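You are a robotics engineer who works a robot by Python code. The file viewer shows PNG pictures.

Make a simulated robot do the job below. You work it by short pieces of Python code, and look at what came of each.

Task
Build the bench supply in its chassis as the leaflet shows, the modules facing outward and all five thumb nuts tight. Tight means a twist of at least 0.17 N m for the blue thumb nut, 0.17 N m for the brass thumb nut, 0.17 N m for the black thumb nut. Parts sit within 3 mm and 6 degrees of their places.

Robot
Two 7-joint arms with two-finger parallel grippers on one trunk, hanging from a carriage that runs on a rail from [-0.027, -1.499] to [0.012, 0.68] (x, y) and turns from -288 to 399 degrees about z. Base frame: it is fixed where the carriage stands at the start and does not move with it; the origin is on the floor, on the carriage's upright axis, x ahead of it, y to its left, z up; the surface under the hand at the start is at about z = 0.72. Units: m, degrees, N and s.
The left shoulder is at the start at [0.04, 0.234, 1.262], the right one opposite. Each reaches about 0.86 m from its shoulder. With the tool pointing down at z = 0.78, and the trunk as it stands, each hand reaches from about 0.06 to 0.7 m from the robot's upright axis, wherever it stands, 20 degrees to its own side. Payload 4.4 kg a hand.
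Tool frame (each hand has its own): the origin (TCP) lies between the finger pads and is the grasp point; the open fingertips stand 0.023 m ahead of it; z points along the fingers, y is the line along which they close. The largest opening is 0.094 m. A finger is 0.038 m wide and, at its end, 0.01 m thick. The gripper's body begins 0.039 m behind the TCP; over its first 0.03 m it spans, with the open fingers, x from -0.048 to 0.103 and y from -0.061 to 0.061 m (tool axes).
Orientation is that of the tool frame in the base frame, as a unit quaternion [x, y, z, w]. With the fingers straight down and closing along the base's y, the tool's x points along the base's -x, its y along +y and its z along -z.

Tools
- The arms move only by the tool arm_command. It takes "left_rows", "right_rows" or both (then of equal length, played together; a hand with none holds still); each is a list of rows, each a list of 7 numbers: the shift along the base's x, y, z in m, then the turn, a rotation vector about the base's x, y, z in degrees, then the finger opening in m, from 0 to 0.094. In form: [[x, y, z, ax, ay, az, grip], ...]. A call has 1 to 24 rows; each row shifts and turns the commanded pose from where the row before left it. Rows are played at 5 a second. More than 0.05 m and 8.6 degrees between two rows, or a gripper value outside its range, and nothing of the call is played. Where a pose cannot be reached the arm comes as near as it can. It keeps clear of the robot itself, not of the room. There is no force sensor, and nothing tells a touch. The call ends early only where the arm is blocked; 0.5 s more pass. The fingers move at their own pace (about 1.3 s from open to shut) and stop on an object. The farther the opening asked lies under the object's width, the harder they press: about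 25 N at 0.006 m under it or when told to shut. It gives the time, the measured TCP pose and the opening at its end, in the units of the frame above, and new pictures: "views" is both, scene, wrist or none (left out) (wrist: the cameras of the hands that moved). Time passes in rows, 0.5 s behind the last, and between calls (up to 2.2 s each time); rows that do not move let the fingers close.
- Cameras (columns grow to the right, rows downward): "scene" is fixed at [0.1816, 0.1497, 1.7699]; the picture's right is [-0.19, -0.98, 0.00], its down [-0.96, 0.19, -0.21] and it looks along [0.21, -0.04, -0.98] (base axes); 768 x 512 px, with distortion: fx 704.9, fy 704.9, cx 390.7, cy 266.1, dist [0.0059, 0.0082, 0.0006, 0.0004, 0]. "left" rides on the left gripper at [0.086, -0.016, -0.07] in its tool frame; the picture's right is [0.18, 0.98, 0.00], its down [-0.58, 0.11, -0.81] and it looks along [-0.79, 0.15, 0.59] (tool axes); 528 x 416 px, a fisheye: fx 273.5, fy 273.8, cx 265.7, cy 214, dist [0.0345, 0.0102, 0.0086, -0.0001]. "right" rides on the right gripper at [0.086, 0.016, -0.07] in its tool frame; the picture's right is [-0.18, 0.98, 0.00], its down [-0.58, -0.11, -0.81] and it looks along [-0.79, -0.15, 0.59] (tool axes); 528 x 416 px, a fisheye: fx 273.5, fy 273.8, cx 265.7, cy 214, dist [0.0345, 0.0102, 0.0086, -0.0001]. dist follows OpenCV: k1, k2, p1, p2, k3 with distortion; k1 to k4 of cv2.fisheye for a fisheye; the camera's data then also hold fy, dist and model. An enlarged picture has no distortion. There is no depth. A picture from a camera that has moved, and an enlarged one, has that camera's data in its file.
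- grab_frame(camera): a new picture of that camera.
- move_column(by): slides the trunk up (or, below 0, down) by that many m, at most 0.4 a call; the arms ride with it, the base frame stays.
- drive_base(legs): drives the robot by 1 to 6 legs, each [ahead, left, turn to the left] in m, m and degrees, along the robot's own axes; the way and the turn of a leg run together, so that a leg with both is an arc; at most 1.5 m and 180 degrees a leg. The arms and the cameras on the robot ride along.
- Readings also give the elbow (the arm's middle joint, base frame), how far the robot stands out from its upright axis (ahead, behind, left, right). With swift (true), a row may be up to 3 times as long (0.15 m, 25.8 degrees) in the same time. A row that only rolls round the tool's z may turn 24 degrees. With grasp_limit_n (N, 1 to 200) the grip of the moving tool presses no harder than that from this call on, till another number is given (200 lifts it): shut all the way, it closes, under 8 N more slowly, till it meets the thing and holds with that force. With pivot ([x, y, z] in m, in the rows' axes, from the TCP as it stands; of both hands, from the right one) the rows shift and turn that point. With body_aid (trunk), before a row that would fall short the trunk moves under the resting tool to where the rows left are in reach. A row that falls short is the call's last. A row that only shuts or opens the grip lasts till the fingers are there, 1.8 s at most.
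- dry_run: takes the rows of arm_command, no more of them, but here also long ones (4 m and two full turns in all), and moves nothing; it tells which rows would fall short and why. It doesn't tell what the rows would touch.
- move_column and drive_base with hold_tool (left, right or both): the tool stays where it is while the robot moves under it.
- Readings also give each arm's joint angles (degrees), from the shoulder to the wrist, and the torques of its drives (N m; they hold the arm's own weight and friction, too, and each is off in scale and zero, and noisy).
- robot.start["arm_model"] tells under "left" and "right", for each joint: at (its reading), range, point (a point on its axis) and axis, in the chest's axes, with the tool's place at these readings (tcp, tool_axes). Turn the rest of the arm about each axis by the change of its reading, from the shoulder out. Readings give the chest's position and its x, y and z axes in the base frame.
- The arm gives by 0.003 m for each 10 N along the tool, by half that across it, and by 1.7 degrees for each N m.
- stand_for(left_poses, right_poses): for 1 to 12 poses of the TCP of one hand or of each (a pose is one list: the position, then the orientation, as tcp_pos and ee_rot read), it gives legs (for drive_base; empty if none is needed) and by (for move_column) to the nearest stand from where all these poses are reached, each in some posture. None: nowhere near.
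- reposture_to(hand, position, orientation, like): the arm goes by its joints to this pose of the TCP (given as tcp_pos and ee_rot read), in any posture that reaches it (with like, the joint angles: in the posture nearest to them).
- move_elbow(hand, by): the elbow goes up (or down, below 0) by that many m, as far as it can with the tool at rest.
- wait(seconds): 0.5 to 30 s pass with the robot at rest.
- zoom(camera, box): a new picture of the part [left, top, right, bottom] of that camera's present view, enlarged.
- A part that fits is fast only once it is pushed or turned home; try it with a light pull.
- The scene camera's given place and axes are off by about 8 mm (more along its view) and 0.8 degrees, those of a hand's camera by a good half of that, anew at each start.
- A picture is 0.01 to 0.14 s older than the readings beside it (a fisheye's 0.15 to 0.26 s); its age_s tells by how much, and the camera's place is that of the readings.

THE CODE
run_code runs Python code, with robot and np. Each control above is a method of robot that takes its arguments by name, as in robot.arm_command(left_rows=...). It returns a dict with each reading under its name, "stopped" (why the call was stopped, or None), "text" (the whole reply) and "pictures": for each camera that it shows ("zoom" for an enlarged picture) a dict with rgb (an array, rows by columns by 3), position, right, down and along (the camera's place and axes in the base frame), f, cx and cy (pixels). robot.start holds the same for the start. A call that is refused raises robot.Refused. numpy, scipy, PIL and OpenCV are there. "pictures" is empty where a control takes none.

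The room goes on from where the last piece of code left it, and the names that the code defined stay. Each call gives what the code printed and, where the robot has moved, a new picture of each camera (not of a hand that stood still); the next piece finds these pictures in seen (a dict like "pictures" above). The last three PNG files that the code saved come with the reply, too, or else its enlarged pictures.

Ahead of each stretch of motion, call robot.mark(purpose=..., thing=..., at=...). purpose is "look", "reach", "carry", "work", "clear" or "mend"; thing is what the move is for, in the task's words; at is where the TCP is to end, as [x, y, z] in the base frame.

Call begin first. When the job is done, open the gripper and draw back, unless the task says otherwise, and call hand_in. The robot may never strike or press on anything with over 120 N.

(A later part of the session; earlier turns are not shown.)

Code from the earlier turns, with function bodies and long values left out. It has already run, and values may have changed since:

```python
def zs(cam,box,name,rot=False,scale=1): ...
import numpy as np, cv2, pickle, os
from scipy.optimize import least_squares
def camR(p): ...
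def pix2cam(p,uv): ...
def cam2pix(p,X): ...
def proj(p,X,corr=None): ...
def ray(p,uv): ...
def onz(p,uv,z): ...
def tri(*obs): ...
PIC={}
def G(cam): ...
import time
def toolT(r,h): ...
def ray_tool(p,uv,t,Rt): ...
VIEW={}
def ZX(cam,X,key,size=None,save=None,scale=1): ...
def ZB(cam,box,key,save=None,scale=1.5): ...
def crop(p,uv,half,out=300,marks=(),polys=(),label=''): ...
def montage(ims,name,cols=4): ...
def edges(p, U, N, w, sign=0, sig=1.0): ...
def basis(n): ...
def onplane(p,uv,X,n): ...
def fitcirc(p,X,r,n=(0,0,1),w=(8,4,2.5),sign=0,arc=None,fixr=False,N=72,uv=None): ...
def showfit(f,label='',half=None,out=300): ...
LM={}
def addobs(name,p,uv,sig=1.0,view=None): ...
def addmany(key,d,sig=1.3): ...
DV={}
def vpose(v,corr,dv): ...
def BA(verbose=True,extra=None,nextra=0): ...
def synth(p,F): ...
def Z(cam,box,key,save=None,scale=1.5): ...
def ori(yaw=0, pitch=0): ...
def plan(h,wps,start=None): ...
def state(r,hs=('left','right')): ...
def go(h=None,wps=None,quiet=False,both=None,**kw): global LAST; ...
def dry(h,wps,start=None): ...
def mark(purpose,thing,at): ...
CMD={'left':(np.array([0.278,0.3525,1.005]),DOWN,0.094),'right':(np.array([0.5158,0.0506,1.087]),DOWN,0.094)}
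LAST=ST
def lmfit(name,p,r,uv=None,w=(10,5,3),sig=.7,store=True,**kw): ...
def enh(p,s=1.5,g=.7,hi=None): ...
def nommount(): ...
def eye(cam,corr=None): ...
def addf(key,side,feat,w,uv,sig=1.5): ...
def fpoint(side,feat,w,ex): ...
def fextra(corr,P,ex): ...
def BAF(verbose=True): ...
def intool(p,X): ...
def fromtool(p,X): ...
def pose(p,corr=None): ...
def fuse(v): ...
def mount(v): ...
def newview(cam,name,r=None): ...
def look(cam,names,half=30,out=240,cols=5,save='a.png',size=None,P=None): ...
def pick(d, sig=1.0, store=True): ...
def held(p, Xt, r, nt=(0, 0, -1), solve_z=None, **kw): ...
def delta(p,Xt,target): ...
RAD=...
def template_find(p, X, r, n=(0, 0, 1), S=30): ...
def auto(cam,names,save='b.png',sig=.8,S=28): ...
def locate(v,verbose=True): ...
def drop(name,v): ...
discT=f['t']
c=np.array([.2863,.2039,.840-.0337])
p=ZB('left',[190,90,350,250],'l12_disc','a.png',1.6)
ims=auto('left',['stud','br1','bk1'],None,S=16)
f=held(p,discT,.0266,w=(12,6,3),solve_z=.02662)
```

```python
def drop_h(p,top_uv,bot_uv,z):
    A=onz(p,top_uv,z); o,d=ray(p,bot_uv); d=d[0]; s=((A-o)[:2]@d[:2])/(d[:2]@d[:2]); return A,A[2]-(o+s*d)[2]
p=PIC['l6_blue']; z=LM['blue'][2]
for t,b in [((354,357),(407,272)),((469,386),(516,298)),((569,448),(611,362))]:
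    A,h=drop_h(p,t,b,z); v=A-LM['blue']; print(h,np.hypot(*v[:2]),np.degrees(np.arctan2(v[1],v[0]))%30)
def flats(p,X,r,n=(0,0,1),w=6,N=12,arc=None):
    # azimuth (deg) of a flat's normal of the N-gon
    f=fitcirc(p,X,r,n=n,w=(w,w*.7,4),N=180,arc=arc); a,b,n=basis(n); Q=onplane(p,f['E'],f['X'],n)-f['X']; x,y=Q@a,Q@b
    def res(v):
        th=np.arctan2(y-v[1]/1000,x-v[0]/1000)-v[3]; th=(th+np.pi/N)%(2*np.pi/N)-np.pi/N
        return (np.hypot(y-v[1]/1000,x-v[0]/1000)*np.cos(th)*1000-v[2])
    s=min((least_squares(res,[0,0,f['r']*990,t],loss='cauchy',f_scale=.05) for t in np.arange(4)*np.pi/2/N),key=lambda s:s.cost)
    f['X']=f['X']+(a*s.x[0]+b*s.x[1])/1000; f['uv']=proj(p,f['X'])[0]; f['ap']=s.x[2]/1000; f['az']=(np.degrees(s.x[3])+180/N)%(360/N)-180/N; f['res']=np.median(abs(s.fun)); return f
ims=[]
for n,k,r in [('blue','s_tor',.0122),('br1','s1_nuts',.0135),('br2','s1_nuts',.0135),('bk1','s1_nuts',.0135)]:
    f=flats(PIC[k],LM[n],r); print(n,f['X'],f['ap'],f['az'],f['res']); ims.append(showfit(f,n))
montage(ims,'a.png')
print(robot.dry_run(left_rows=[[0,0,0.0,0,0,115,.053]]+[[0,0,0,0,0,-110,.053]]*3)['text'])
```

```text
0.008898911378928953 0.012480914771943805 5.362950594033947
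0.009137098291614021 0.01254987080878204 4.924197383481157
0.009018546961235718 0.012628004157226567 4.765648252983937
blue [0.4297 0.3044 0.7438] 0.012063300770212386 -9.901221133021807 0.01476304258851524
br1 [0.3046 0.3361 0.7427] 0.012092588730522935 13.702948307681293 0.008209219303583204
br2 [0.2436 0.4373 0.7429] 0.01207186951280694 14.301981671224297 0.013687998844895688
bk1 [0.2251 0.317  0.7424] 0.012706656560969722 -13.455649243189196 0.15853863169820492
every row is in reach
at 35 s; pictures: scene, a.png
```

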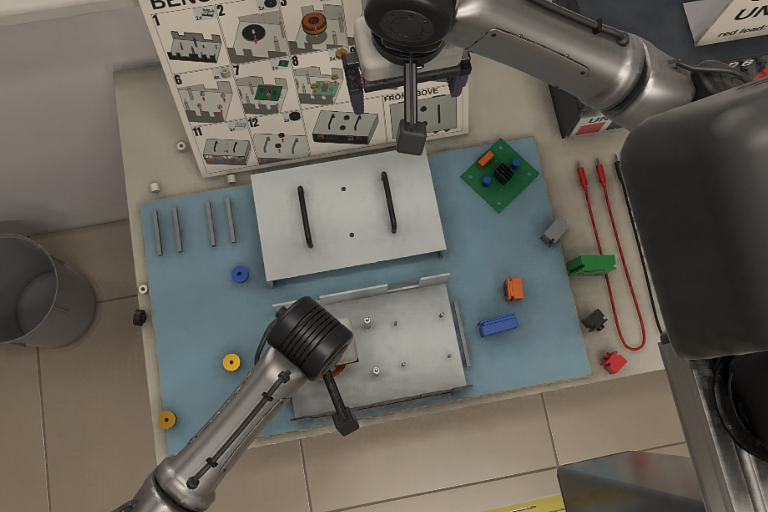

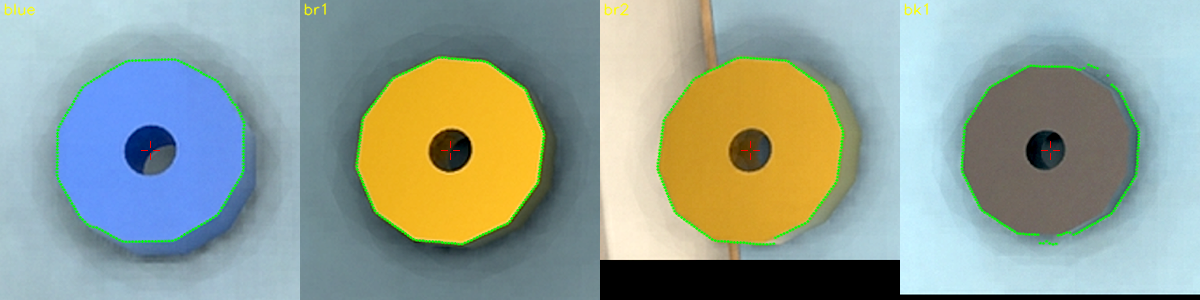

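```python
r=go('left',[dict(d=[.0005,-.0002,-.0075],n=3),dict(g=.064,n=1)])
newview('left','l13'); ZB('left',[190,90,350,250],'l13_disc','a.png',1.6)
mark('reach','blue thumb nut',[.4297,.3044,.757])
r=go('left',[dict(d=[0,0,.02],n=1),dict(p=[.295,.212,.845],n=1),dict(p=[.40,.295,.85],R=ori(-9.9),g=.035,n=4),dict(p=[.4297,.3055,.825],n=2),dict(p=[.4297,.3053,.785],n=2),dict(p=[.4297,.3053,.7575],n=4)])
newview('left','l14'); p=ZB('left',[215,115,325,225],'l14_blue','b.png',1.6)
f=flats(p,LM['blue'],.0123,w=22); print(f['X'],f['ap'],f['az'],f['res'])
o=pose(p)[0]; print('in tool',intool(p,o+(f['X']-o)*.01207/f['ap'])); montage([showfit(f)],'c.png')
```

```text
left t=36.6 tcp [0.2879 0.203  0.796 ] err mm [ 1.1 -0.7 -0.8] deg [ 0.11  0.23 -0.11] w 0.0643 
   q [1.9, 38.4, -42.5, 122.9, 29.0, -95.5, 51.7] tq [8.42, 6.24, 4.03, 5.49, 0.03, 0.1, 0.04]
left t=39.9 tcp [0.4292 0.3049 0.7578] err mm [-0.5 -0.4  0.3] deg [-0.23  0.02  0.38] w 0.0354 
   q [15.8, 39.5, -38.3, 94.5, 40.9, -83.6, 22.3] tq [14.41, 8.59, 6.0, 4.48, -0.08, 0.18, 0.0]
[0.4302 0.3044 0.7438] 0.011934263339410023 -9.961872010305001 0.01846789248219416
in tool [-0.0015  0.0003  0.015 ]
at 40 s; pictures: scene, left, a.png, b.png, c.png
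```

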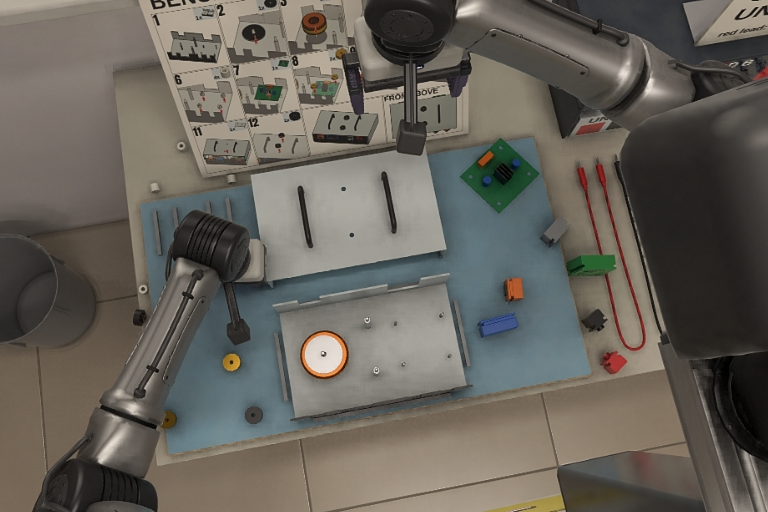

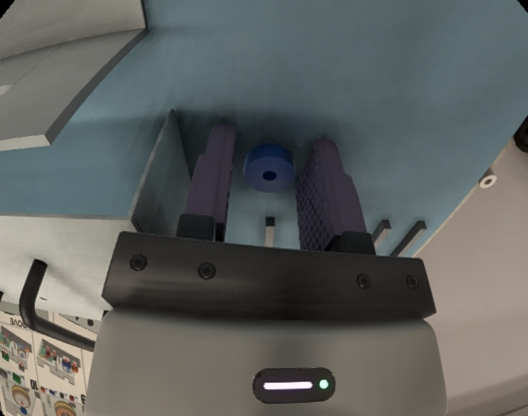

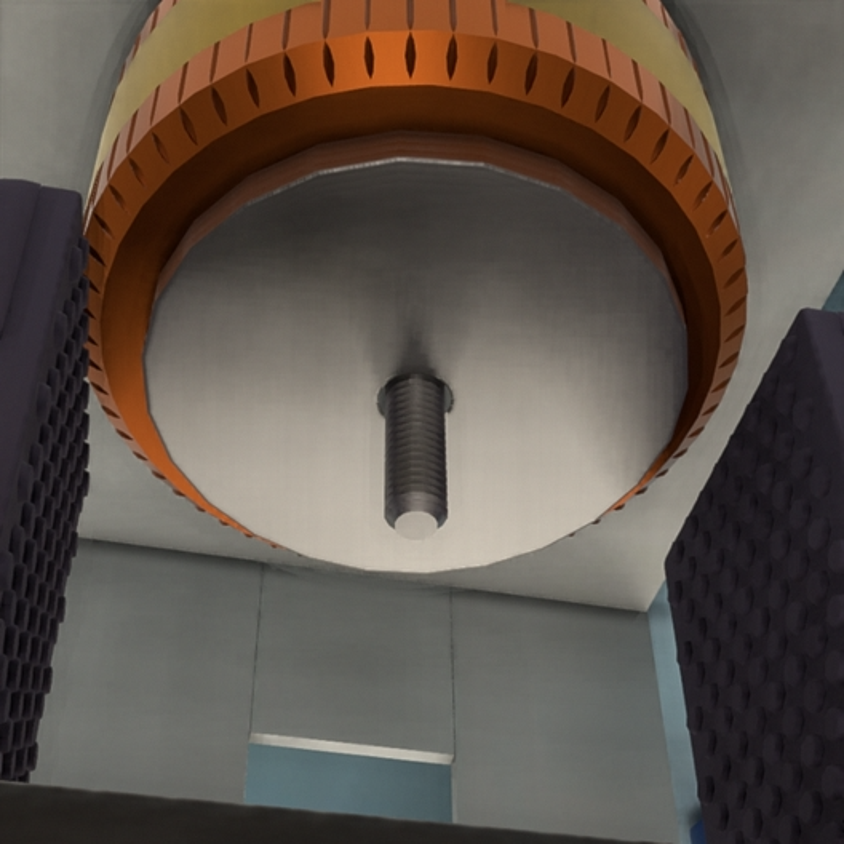

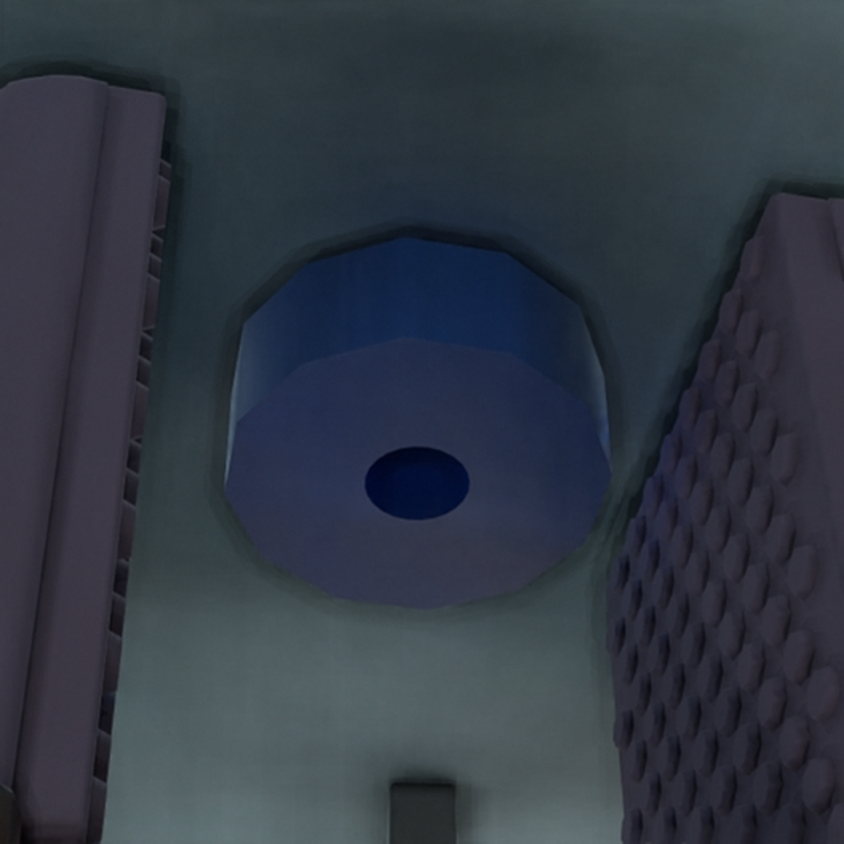

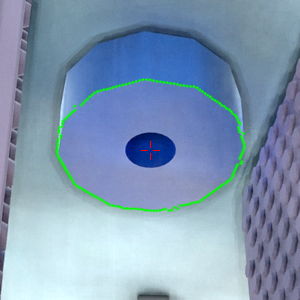

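```python
addf('l14_blue',-1,'seam',.0354,np.array((108,83))*1.4,2); addf('l14_blue',1,'seam',.0354,np.array((829,197))*1.4,2)
addf('l10_disc',-1,'seam',.0534,np.array((105,194))*1.4,1.5); addf('l10_disc',1,'seam',.0534,np.array((784,303))*1.4,1.5)
addobs('blue',p,f['uv'],1)
r=go('left',[dict(d=[.0012,0,-.0015],n=1),dict(g=.016,n=1)])
mark('carry','blue thumb nut',[.286,.204,.816])
r=go('left',[dict(d=[0,0,.015],n=2),dict(p=[.43,.307,.815],n=2),dict(p=[.41,.295,.85],R=ori(10),n=3),dict(p=[.31,.222,.862],R=ori(90),n=10),dict(p=[.2865,.204,.85],R=ori(112),n=3),dict(p=[.2865,.204,.834],n=3)])
newview('left','l15'); p=ZB('left',[205,85,335,215],'l15_blue','a.png',2)
```

```text
left t=41.2 tcp [0.4306 0.3048 0.7562] err mm [-0.3 -0.5  0.2] deg [-0.25 -0.21 -0.2 ] w 0.024 
   q [16.0, 39.4, -38.5, 94.0, 40.9, -83.4, 21.7] tq [13.61, 8.78, 6.22, 4.35, 0.02, 0.05, -0.01]
left t=46.2 tcp [0.2869 0.2028 0.8347] err mm [ 0.4 -1.2  0.7] deg [-0.06 -0.1  -0.14] w 0.024 
   q [-4.9, 29.7, -28.8, 128.6, 24.1, -107.1, 153.6] tq [6.49, 5.23, 3.52, 5.96, 0.03, 0.1, -0.02]
at 46 s; pictures: scene, left, a.png
```

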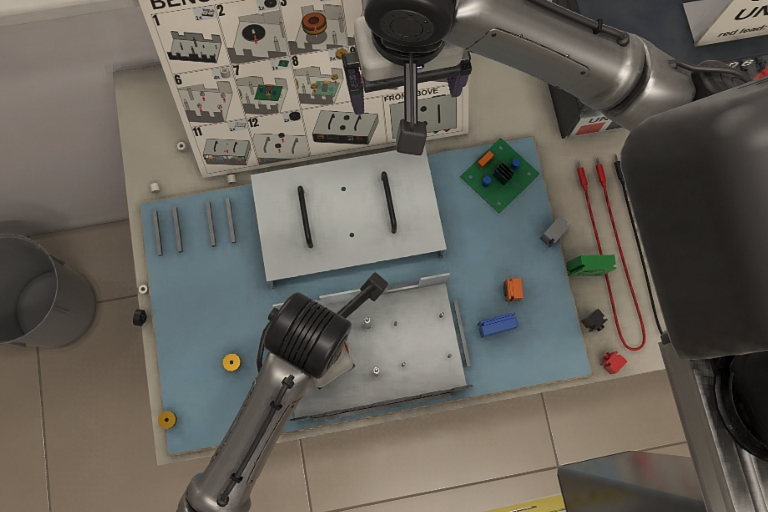

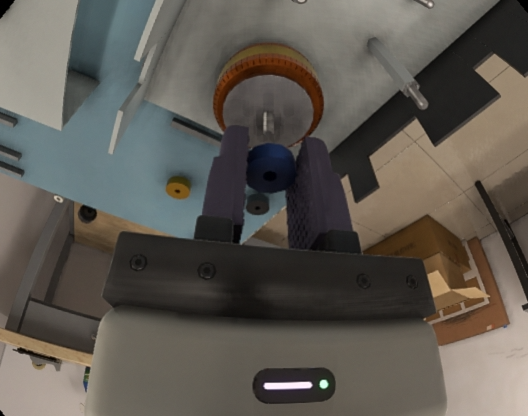

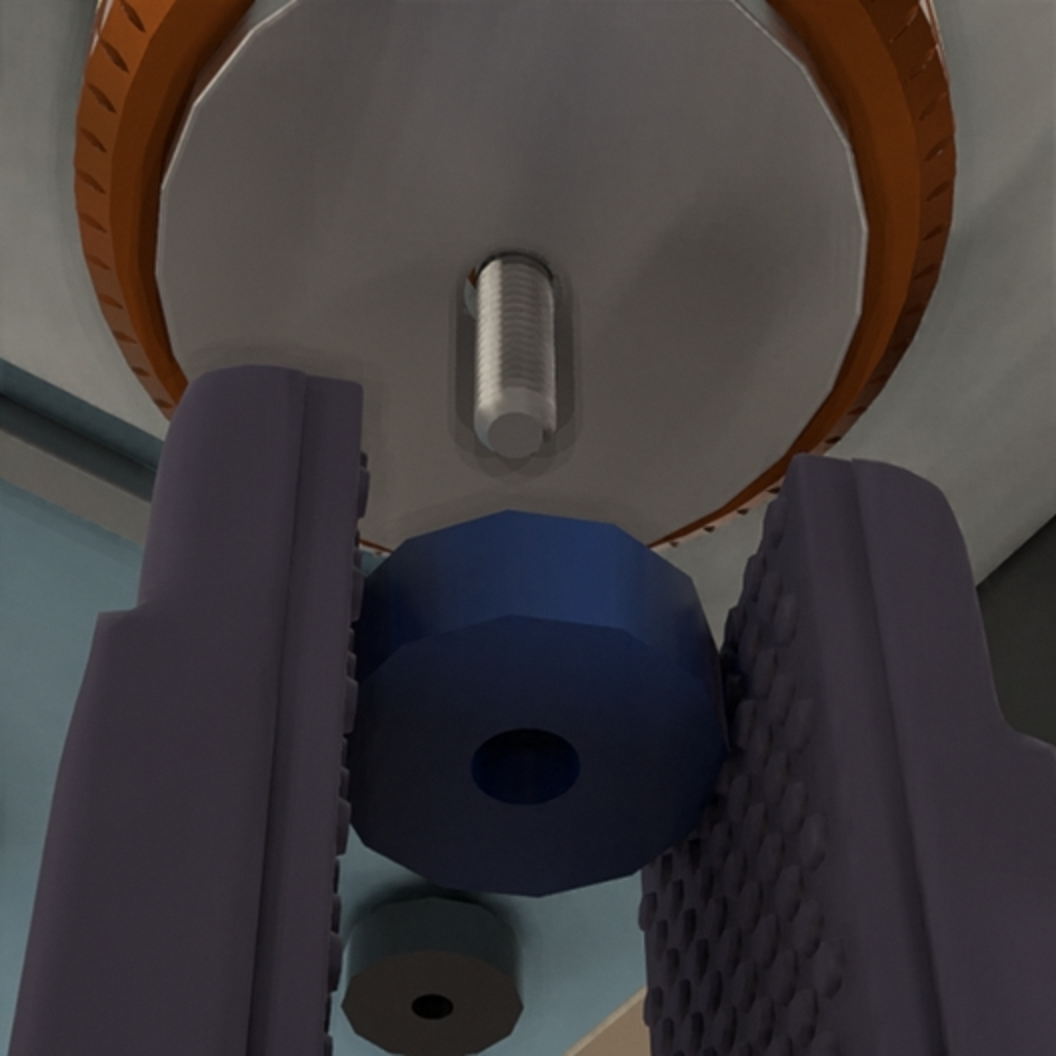

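```python
look('left',['stud','post2','br1','bk1','sp4','wRLi','wRLo','gyLi','gyLo','gyRi','gyRo','flRL','lidFL','s_rl','s_fl'],half=40)
ZB('left',[320,90,450,220],'l15_fw1','b.png',2); ZB('left',[400,10,528,140],'l15_fw2','c.png',2)
```

```text
at 46 s; pictures: a.png, b.png, c.png
```

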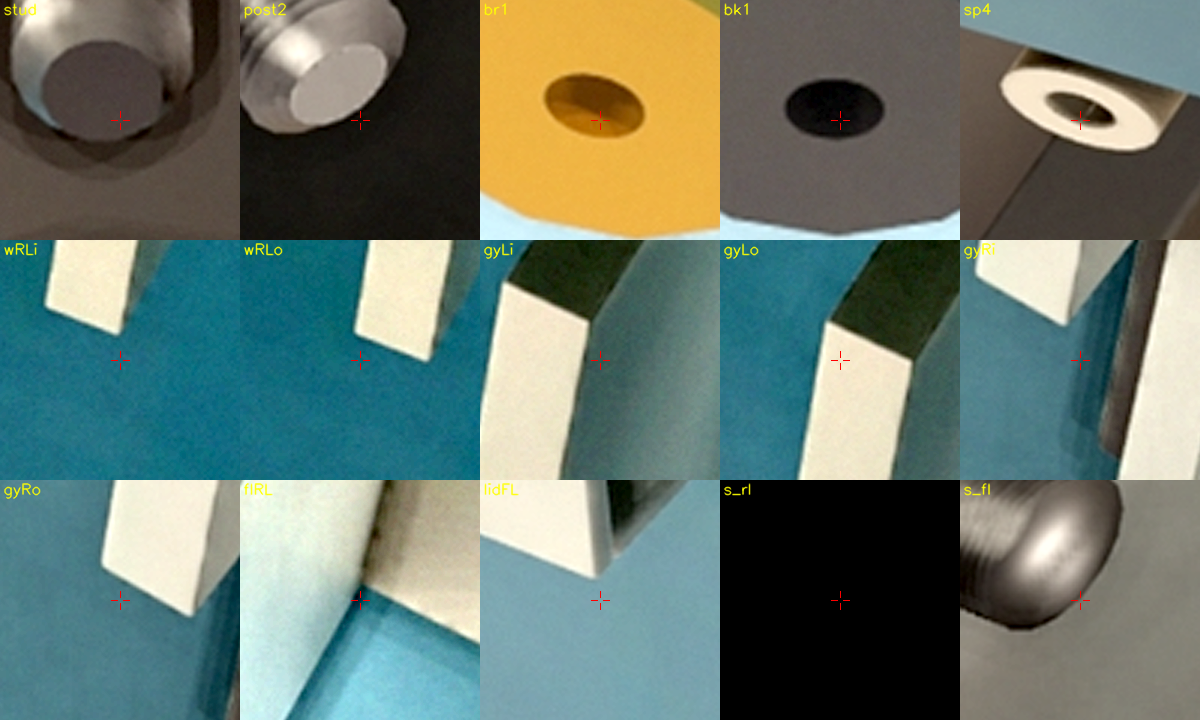

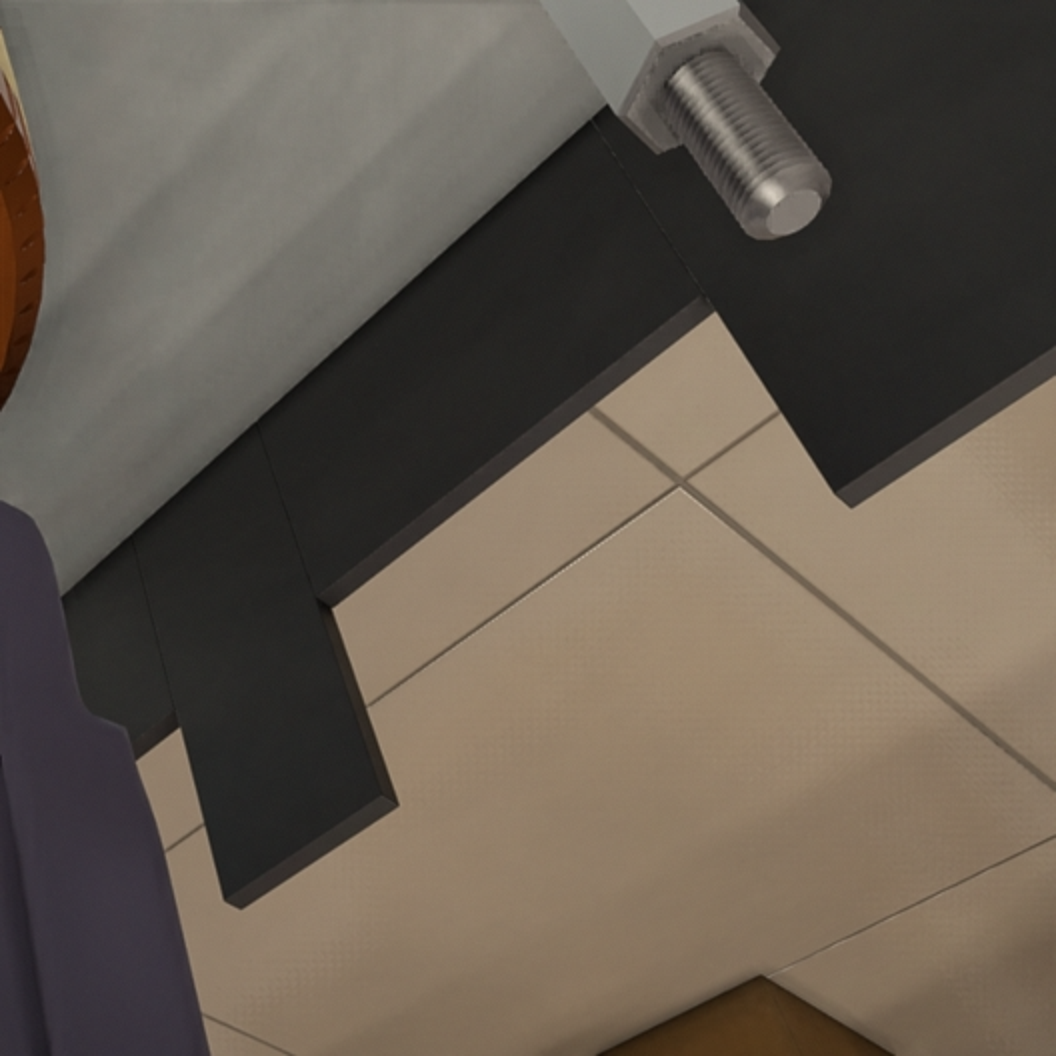

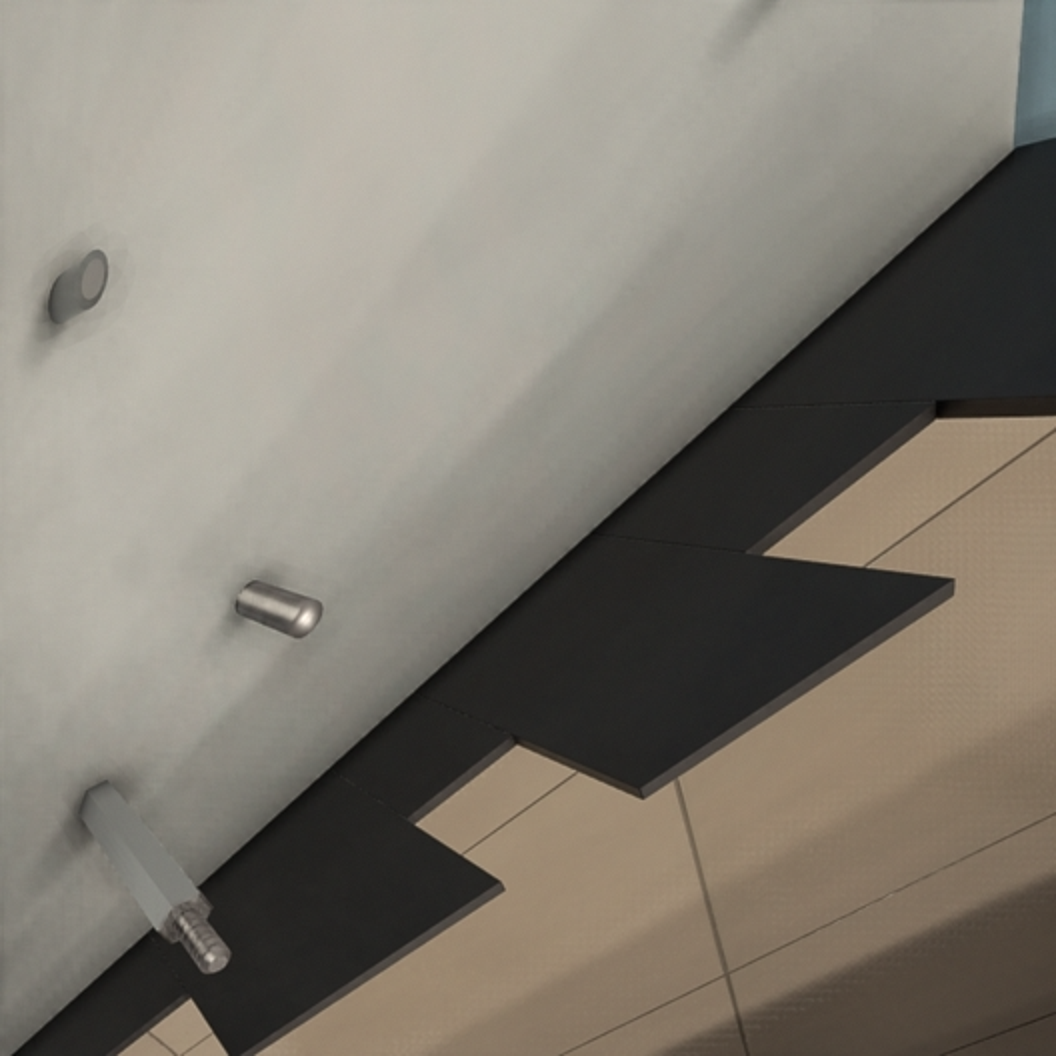

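```python
pick({'stud':(102,90),'post2':(339,84),'br1':(595,106),'bk1':(834,108),'sp4':(1081,108),'wRLi':(120,335),'wRLo':(354,333),'gyLi':(590,322),'gyLo':(827,321),'gyRi':(1066,326),'gyRo':(101,566),'flRL':(361,584),'lidFL':(596,579)})
pick({'s_fl':(1063,546)},2.5)
addobs('s_rl',PIC['l15_fw2'],(94,273),1.2)
t=time.time(); sd=BAF(); print(time.time()-t)
print(eye('left')[0]); 
for k in ['stud','post1','post2','s_rl','s_rr','s_fl','s_fr','flRL','flRR','wRLi']: print(k,LM[k],sd[k].round(1))
def heldnut(p,Xt,ap=.01207,rh=.00335,w=22,arc=None):
    o,R=pose(p); e,Re=eye(p['cam']); n=R@Re.T@np.array([0,0,-1.])
    X=fromtool(p,Xt); uv=template_find(p,X,rh,n,S=40); h=fitcirc(p,X,rh,n,uv=uv,w=(4,3))
    f=flats(p,h['X'],ap*1.012*h['r']/rh,n=n,w=6,arc=arc)
    X=o+(h['X']-o)*ap/f['ap']; h['t']=intool(p,X); h['X']=X; h['az']=f['az']; h['ims']=[showfit(h),showfit(f)]
    print('nut top in tool',h['t'],'hole d',round(2000*h['r']*ap/f['ap'],2),'centres differ',((f['X']-h['X']/1+ (X-o)*(1-f['ap']/ap))*1000).round(2),'flat az',round(f['az'],1),'res',round(f['res'],3))
    return h
h=heldnut(PIC['l15_blue'],[0,0,.0135]); montage(h['ims'],'a.png')
print('d',LM['stud']-h['X'],'track',fromtool(PIC['l15_blue'],[0,0,0])-CMD['left'][0])
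for v in VIEW:
    if 'cmd' in VIEW[v] and v in DV: print(v,((fromtool(dict(view=v,cam='left'),[0,0,0])-VIEW[v]['cmd'][0])*1000).round(1),(DV[v][:3]*1000).round(1),np.degrees(DV[v][3:]).round(2))
```

```text
scene mm [ 3.2021  0.6924 10.0258] deg [0.1352 1.0301 0.2568] sd [1.82 1.89 1.32] [0.11 0.1  0.06]
left mm [-1.3364  0.8271 -5.3582] deg [-0.2645 -0.0177 -0.058 ] sd [0.16 0.35 0.43] [0.06 0.06 0.04]
right mm [-0.3306  1.0382  7.3304] deg [0.0243 0.0179 0.2367] sd [1.47 1.45 1.31] [0.22 0.14 0.13]
rms 0.575309268791305 bad [('matRL', 'l1', np.float64(1.7)), ('barLi', 'l0', np.float64(1.6)), ('blue', 'l0', np.float64(1.3)), ('lidFL', 'l0', np.float64(1.3)), ('flRR', 'l0', np.float64(1.3)), ('gyLi', 'l0', np.float64(1.2))] ex [ 0.0001 -0.0002 -0.0002 -0.      0.0009  0.0003  0.0016 -0.0006 -0.0067]
3.258845806121826
[ 0.0893 -0.0185 -0.0745]
stud [0.2864 0.2035 0.7888] [0.3 0.2 0.5]
post1 [0.3179 0.1348 0.8109] [0.4 0.3 0.5]
post2 [0.2481 0.1361 0.8107] [0.3 0.3 0.5]
s_rl [0.3124 0.095  0.7507] [0.4 0.3 0.6]
s_rr [0.3109 0.0273 0.7577] [0.6 0.6 1.1]
s_fl [0.2525 0.0962 0.7577] [0.5 0.5 0.9]
s_fr [0.2509 0.0291 0.7507] [0.5 0.5 0.7]
flRL [0.3625 0.2587 0.7321] [0.3 0.2 0.6]
flRR [0.3576 0.0097 0.7321] [0.4 0.4 0.6]
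wRLi [0.3625 0.2588 0.7949] [0.3 0.2 0.5]
nut top in tool [-0.0002  0.0003  0.0132] hole d 6.73 centres differ [-0.03 -0.03 -0.  ] flat az -7.8 res 0.103
d [ 0.0002  0.0006 -0.0331] track [ 0.0001 -0.0013  0.0011]
l3 [ 0.8  0.8 -1. ] [ 0.7  0.7 -0.2] [-0.03  0.05 -0.  ]
l4 [ 0.3 -0.4 -0.2] [-0.1  0.3  0.2] [-0.02 -0.03  0.02]
l6 [-1.  -0.7 -0.4] [-0.   0.4 -0.3] [ 0.01  0.03 -0.  ]
l7 [-0.7 -0.3  0. ] [-0.5 -0.1  0.5] [0.   0.05 0.02]
l9 [-1.2 -2.  -0.6] [ 0.6 -0.7  0.4] [-0.06 -0.08 -0.01]
l11 [-0.4 -1.  -0.5] [ 0.1 -0.1  0.3] [-0.01  0.02  0.  ]
l12 [-0.9 -0.2 -0.4] [ 0.4 -0.2  0.2] [-0.02 -0.02 -0.03]
l14 [-0.5 -0.8 -0.5] [-0.3  0.2 -0.3] [0.03 0.01 0.  ]
l15 [ 0.1 -1.3  1.1] [-0.4 -0.   0.5] [-0.01 -0.03 -0.03]
at 46 s; pictures: a.png
```

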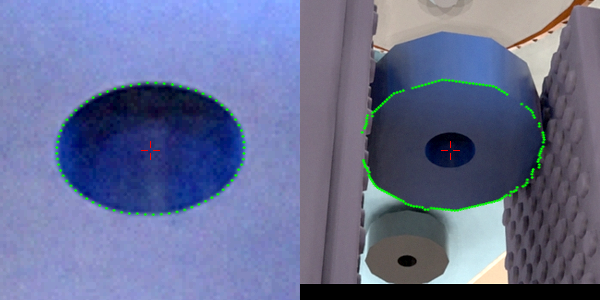

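```python
RAD['post1']=.0015
nutT=h['t']
r=go('left',[dict(d=[.0002,.0003,-.012],n=2),dict(d=[0,0,-.009],n=4)])
newview('left','l16'); p=ZB('left',[215,105,325,215],'l16_blue','a.png',1.6)
ims=auto('left',['post2','br1'],None,S=14); locate('l16')
h=heldnut(p,nutT); montage(ims+[cv2.resize(i,(200,200)) for i in h['ims']],'b.png',6)
print('d',LM['stud']-h['X'],'track',fromtool(p,[0,0,0])-CMD['left'][0])
```

```text
left t=47.5 tcp [0.2875 0.2054 0.8155] err mm [0.8 1.1 2.5] deg [-0.06 -0.1  -0.14] w 0.024 
   q [-5.7, 29.5, -29.3, 125.8, 22.9, -103.8, 152.5] tq [5.39, 4.61, 1.82, 3.03, -0.01, 0.46, 0.05]
post2 d 3.0 res 0.004 off px [ 2.8 14.1]
br1 d 5.7 res 0.007 off px [1.7 8.2]
locate l16 [ 0.5863 -0.4389 -0.942 ] [ 0.0529 -0.0064 -0.0249] res [0.7 0.1]
nut top in tool [-0.0002  0.0003  0.0132] hole d 6.73 centres differ [-0.04 -0.03 -0.  ] flat az -7.7 res 0.093
d [-0.0015 -0.0004 -0.0128] track [ 0.0015 -0.0005  0.0018]
at 48 s; pictures: scene, left, a.png, b.png
```

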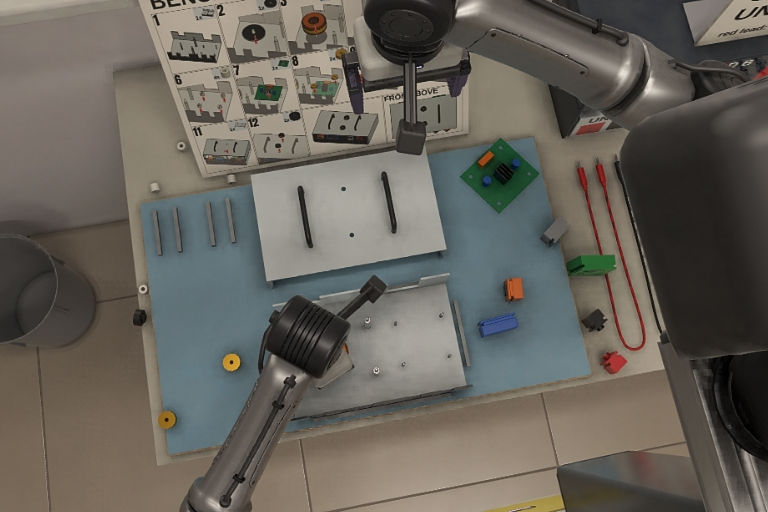

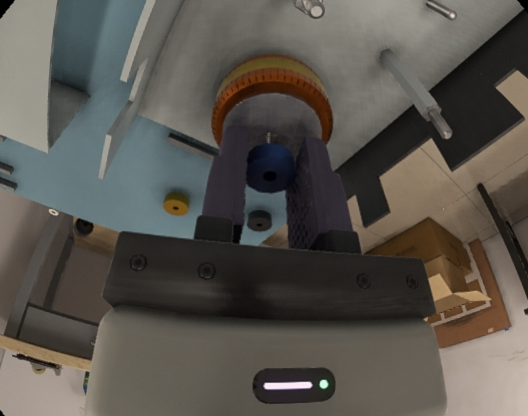

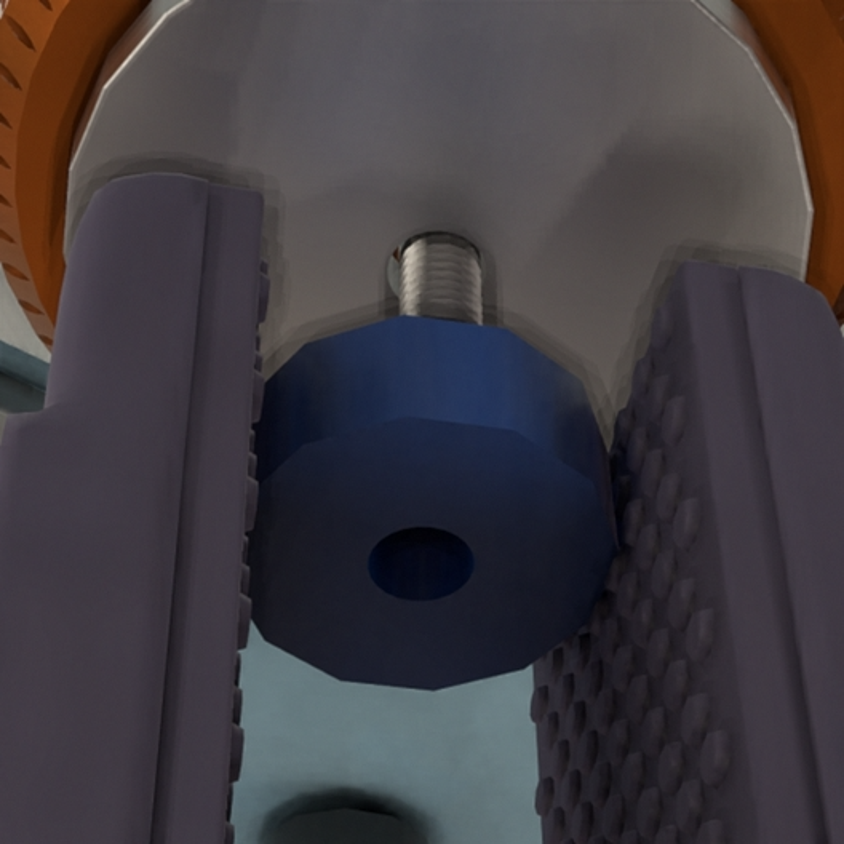

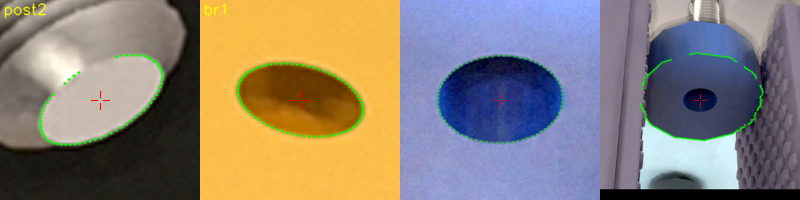

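```python
look('left',['post1','bk1','wRLi','gyLi','gyRi','flRL','lidFL','sp4'],half=40,cols=4)
print(LM['blue'],LM['matRL'],LM['br1'],LM['disc'],LM['tor'])
```

```text
[0.4298 0.3045 0.7431] [0.5727 0.4393 0.7278] [0.3049 0.3361 0.742 ] [0.5163 0.3211 0.7416] [0.4225 0.3826 0.7618]
at 48 s; pictures: a.png
```

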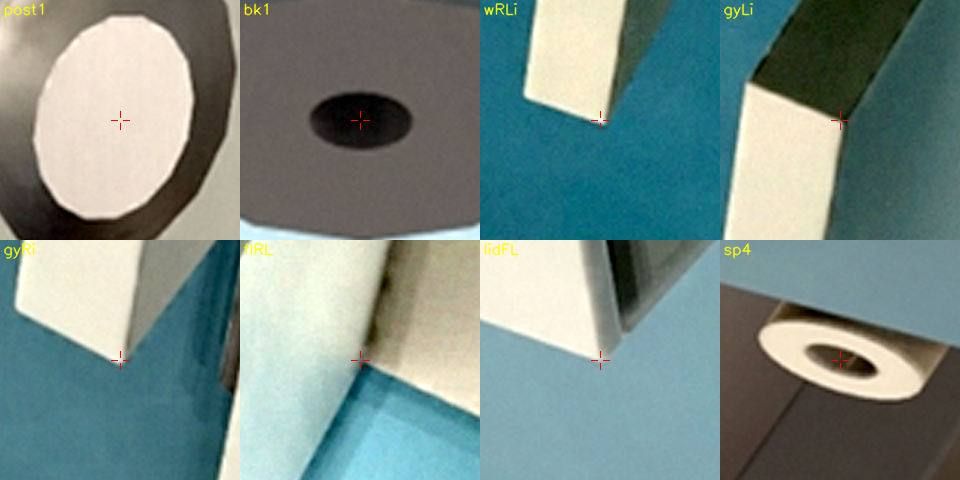

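```python
pick({'post1':(114,117),'bk1':(361,121),'wRLi':(605,124),'gyLi':(842,123),'gyRi':(123,365),'flRL':(362,360),'lidFL':(601,360),'sp4':(841,361)})
locate('l16'); h=heldnut(PIC['l16_blue'],nutT); d=LM['stud']-h['X']; print(d)
mark('work','blue thumb nut',[.286,.204,.803])
r=go('left',[dict(d=[d[0]*.6,d[1]*.6,.0015],n=1),dict(d=[d[0]*.4,d[1]*.4,0],n=1),dict(d=[0,0,-.0015],n=1)])
newview('left','l17'); p=ZB('left',[215,105,325,215],'l17_blue','a.png',1.6)
ims=auto('left',['post1','post2','br1','bk1'],None,S=20); locate('l17')
h=heldnut(p,nutT); montage(ims+[cv2.resize(i,(200,200)) for i in h['ims']],'b.png',6)
print('d',LM['stud']-h['X'],'track',fromtool(p,[0,0,0])-CMD['left'][0])
```

```text
locate l16 [ 0.5739 -0.4965 -0.908 ] [ 0.059  -0.0273 -0.0096] res [0.8 0.4 0.9 0.2 0.9 0.3 0.5 0.4 0.3 0.2]
nut top in tool [-0.0002  0.0003  0.0132] hole d 6.72 centres differ [-0.04 -0.03 -0.  ] flat az -7.7 res 0.093
[-0.0015 -0.0003 -0.0128]
left t=48.4 tcp [0.2853 0.2047 0.8138] err mm [0.1 0.7 0.8] deg [-0.06 -0.1  -0.14] w 0.024 
   q [-6.1, 29.5, -29.4, 125.6, 22.6, -103.4, 152.4] tq [5.98, 5.34, 3.38, 5.81, 0.09, 0.25, 0.02]
post1 d 3.13 res 0.026 off px [6.8 6.5]
post2 d 3.0 res 0.004 off px [-2.4 16.5]
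br1 d 5.67 res 0.008 off px [5.5 8.2]
bk1 d 5.67 res 0.007 off px [4.2 8.2]
locate l17 [ 0.418  -0.248  -0.4867] [ 0.1486 -0.0914 -0.0145] res [3.8 5.1 1.6 0.4]
nut top in tool [-0.0003  0.0003  0.0133] hole d 6.74 centres differ [0.05 0.   0.  ] flat az -7.1 res 0.074
d [ 0.0009 -0.0004 -0.0107] track [ 0.0007 -0.0002 -0.0002]
at 48 s; pictures: scene, a.png, b.png
```

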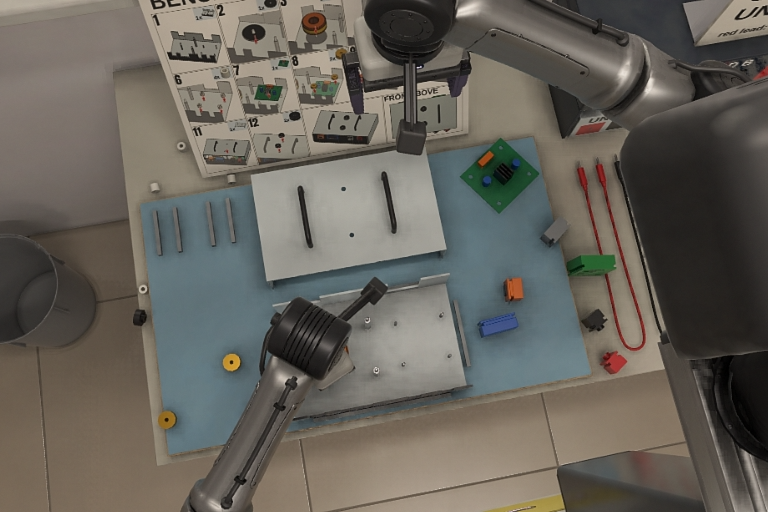

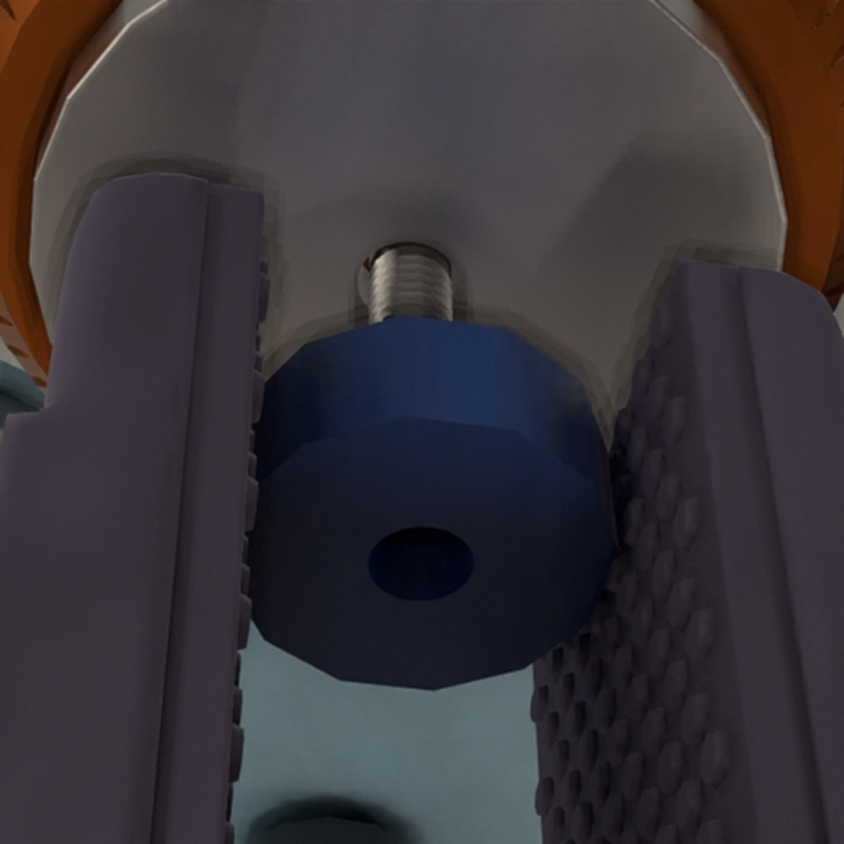

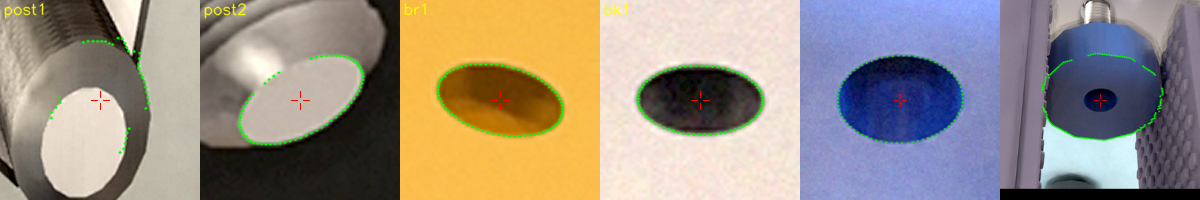

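```python
drop('post1','l17'); locate('l17'); h=heldnut(PIC['l17_blue'],nutT); print(LM['stud']-h['X'])
r=go('left',[dict(d=[.0005,0,-.004],n=3)])
newview('left','l18'); p=ZB('left',[215,105,325,215],'l18_blue','a.png',1.6)
ims=auto('left',['post2','br1','bk1'],None,S=20); locate('l18')
h=heldnut(p,nutT); montage(ims+[cv2.resize(i,(200,200)) for i in h['ims']],'b.png',6)
print('d',LM['stud']-h['X'],'track',fromtool(p,[0,0,0])-CMD['left'][0])
```

```text
locate l17 [ 1.0547 -0.8947 -0.4054] [ 0.0599 -0.042  -0.0099] res [0.7 0.2 0.4]
nut top in tool [-0.0004  0.0003  0.0134] hole d 6.75 centres differ [ 0.   -0.03  0.  ] flat az -7.7 res 0.076
[ 0.0004  0.0001 -0.0108]
left t=49.5 tcp [0.2858 0.2023 0.8096] err mm [ 0.1 -1.7  0.6] deg [-0.   -0.   -0.14] w 0.024 
   q [-6.1, 29.4, -29.4, 125.0, 22.5, -102.9, 152.2] tq [6.36, 5.24, 3.71, 6.09, -0.08, 0.33, 0.03]
post2 d 3.03 res 0.005 off px [15.4 13.1]
br1 d 5.7 res 0.006 off px [6.1 6.7]
bk1 d 5.71 res 0.014 off px [7.2 7.9]
locate l18 [ 1.0105  0.1731 -1.1419] [ 0.0198 -0.0478 -0.0467] res [0.8 0.4 0.4]
nut top in tool [-0.0002  0.0002  0.0132] hole d 6.73 centres differ [-0.06 -0.04 -0.  ] flat az -7.5 res 0.113
d [-0.0001  0.0003 -0.0061] track [ 0.0012 -0.0008 -0.0009]
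at 49 s; pictures: scene, left, a.png, b.png
```

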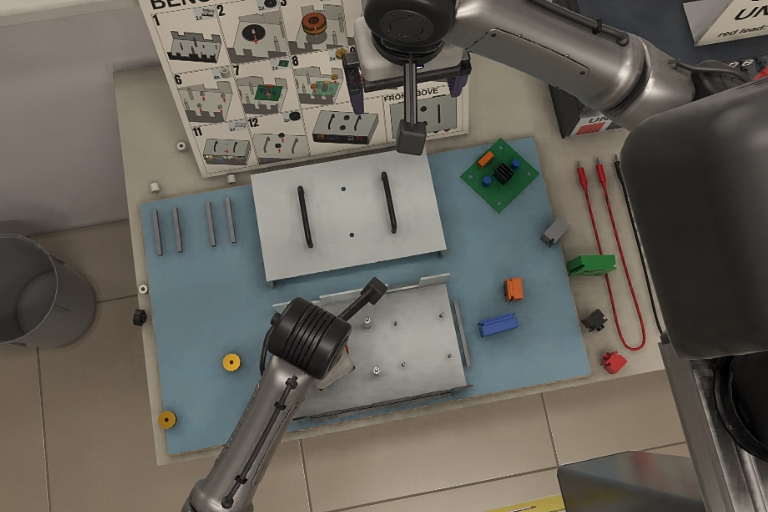

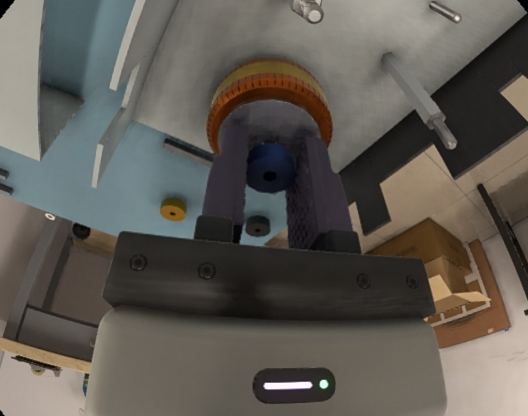

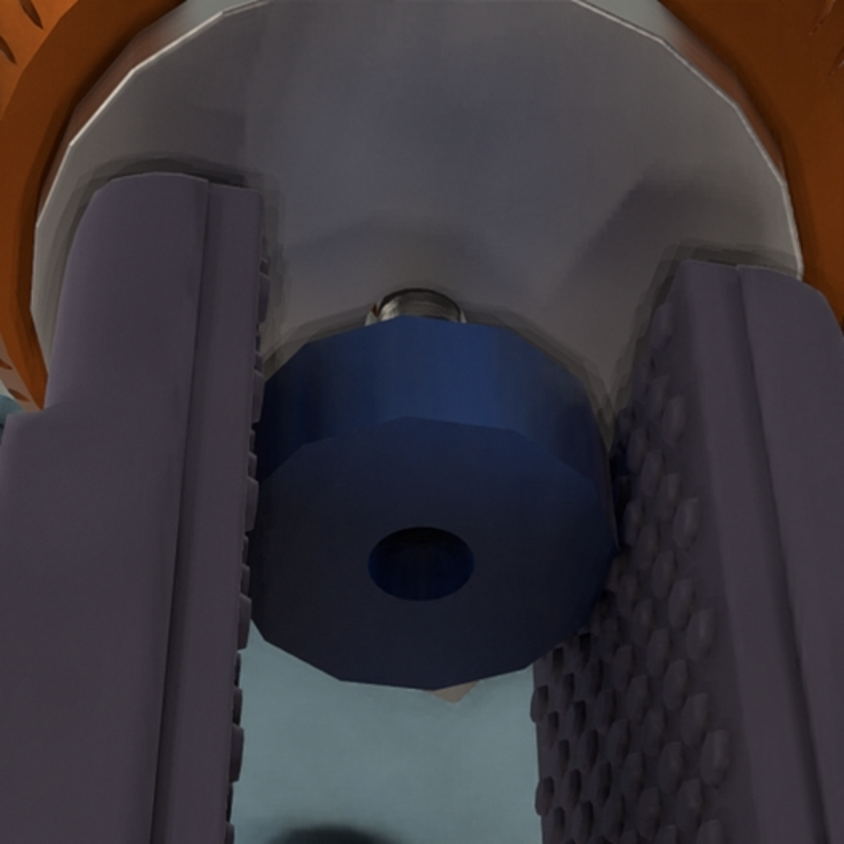

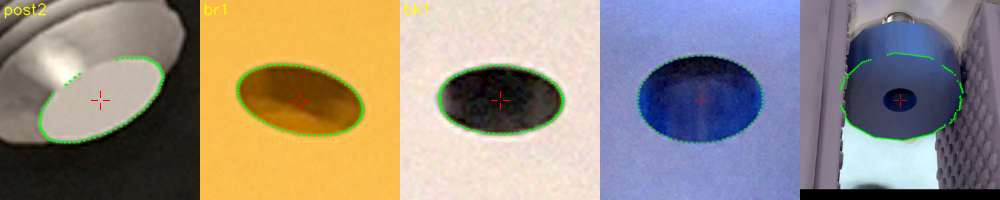

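```python
p=PIC['l15_blue']; f=fitcirc(p,[.2864,.2035,.7735],.0266,w=(14,6,3),arc=[(20,200)]); o=pose(p)[0]; print('disc top',o+(f['X']-o)*.02662/f['r'],f['res'])
r=go('left',[dict(d=[0,0,-.005],n=3)])
def nutcheck(v,lms,key='stud',cam='left',box=[215,105,325,215],**kw):
    newview(cam,v); p=ZB(cam,box,v+'_nut','a.png',1.6)
    ims=auto(cam,lms,None,S=22); locate(v)
    h=heldnut(p,nutT,**kw); montage(ims+[cv2.resize(i,(200,200)) for i in h['ims']],'b.png',6)
    print('nut top',h['X'],'d',LM[key]-h['X'],'track',fromtool(p,[0,0,0])-CMD[cam][0]); return h
h=nutcheck('l19',['post2','br1','bk1'])
```

```text
disc top [0.2869 0.2034 0.7726] 0.015402774846583183
left t=50.4 tcp [0.2859 0.2049 0.8043] err mm [0.2 0.9 0.3] deg [-0.06 -0.1  -0.14] w 0.024 
   q [-6.4, 29.3, -29.5, 124.2, 22.1, -101.9, 151.9] tq [6.62, 4.71, 3.36, 5.76, -0.03, 0.18, 0.0]
post2 d 3.0 res 0.004 off px [-2.7 18.2]
br1 d 5.69 res 0.006 off px [5.8 8.7]
bk1 d 5.65 res 0.013 off px [3.9 8.8]
locate l19 [ 1.1281 -0.9606 -0.5142] [ 0.0501 -0.0357 -0.0215] res [0.8 0.3 0.1]
nut top in tool [-0.0001  0.0002  0.0131] hole d 6.68 centres differ [-0.06 -0.07 -0.  ] flat az -7.4 res 0.106
nut top [0.2866 0.2035 0.7905] d [-0.0001 -0.     -0.0018] track [ 0.0011 -0.0005 -0.0004]
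at 50 s; pictures: scene, left, a.png, b.png
```

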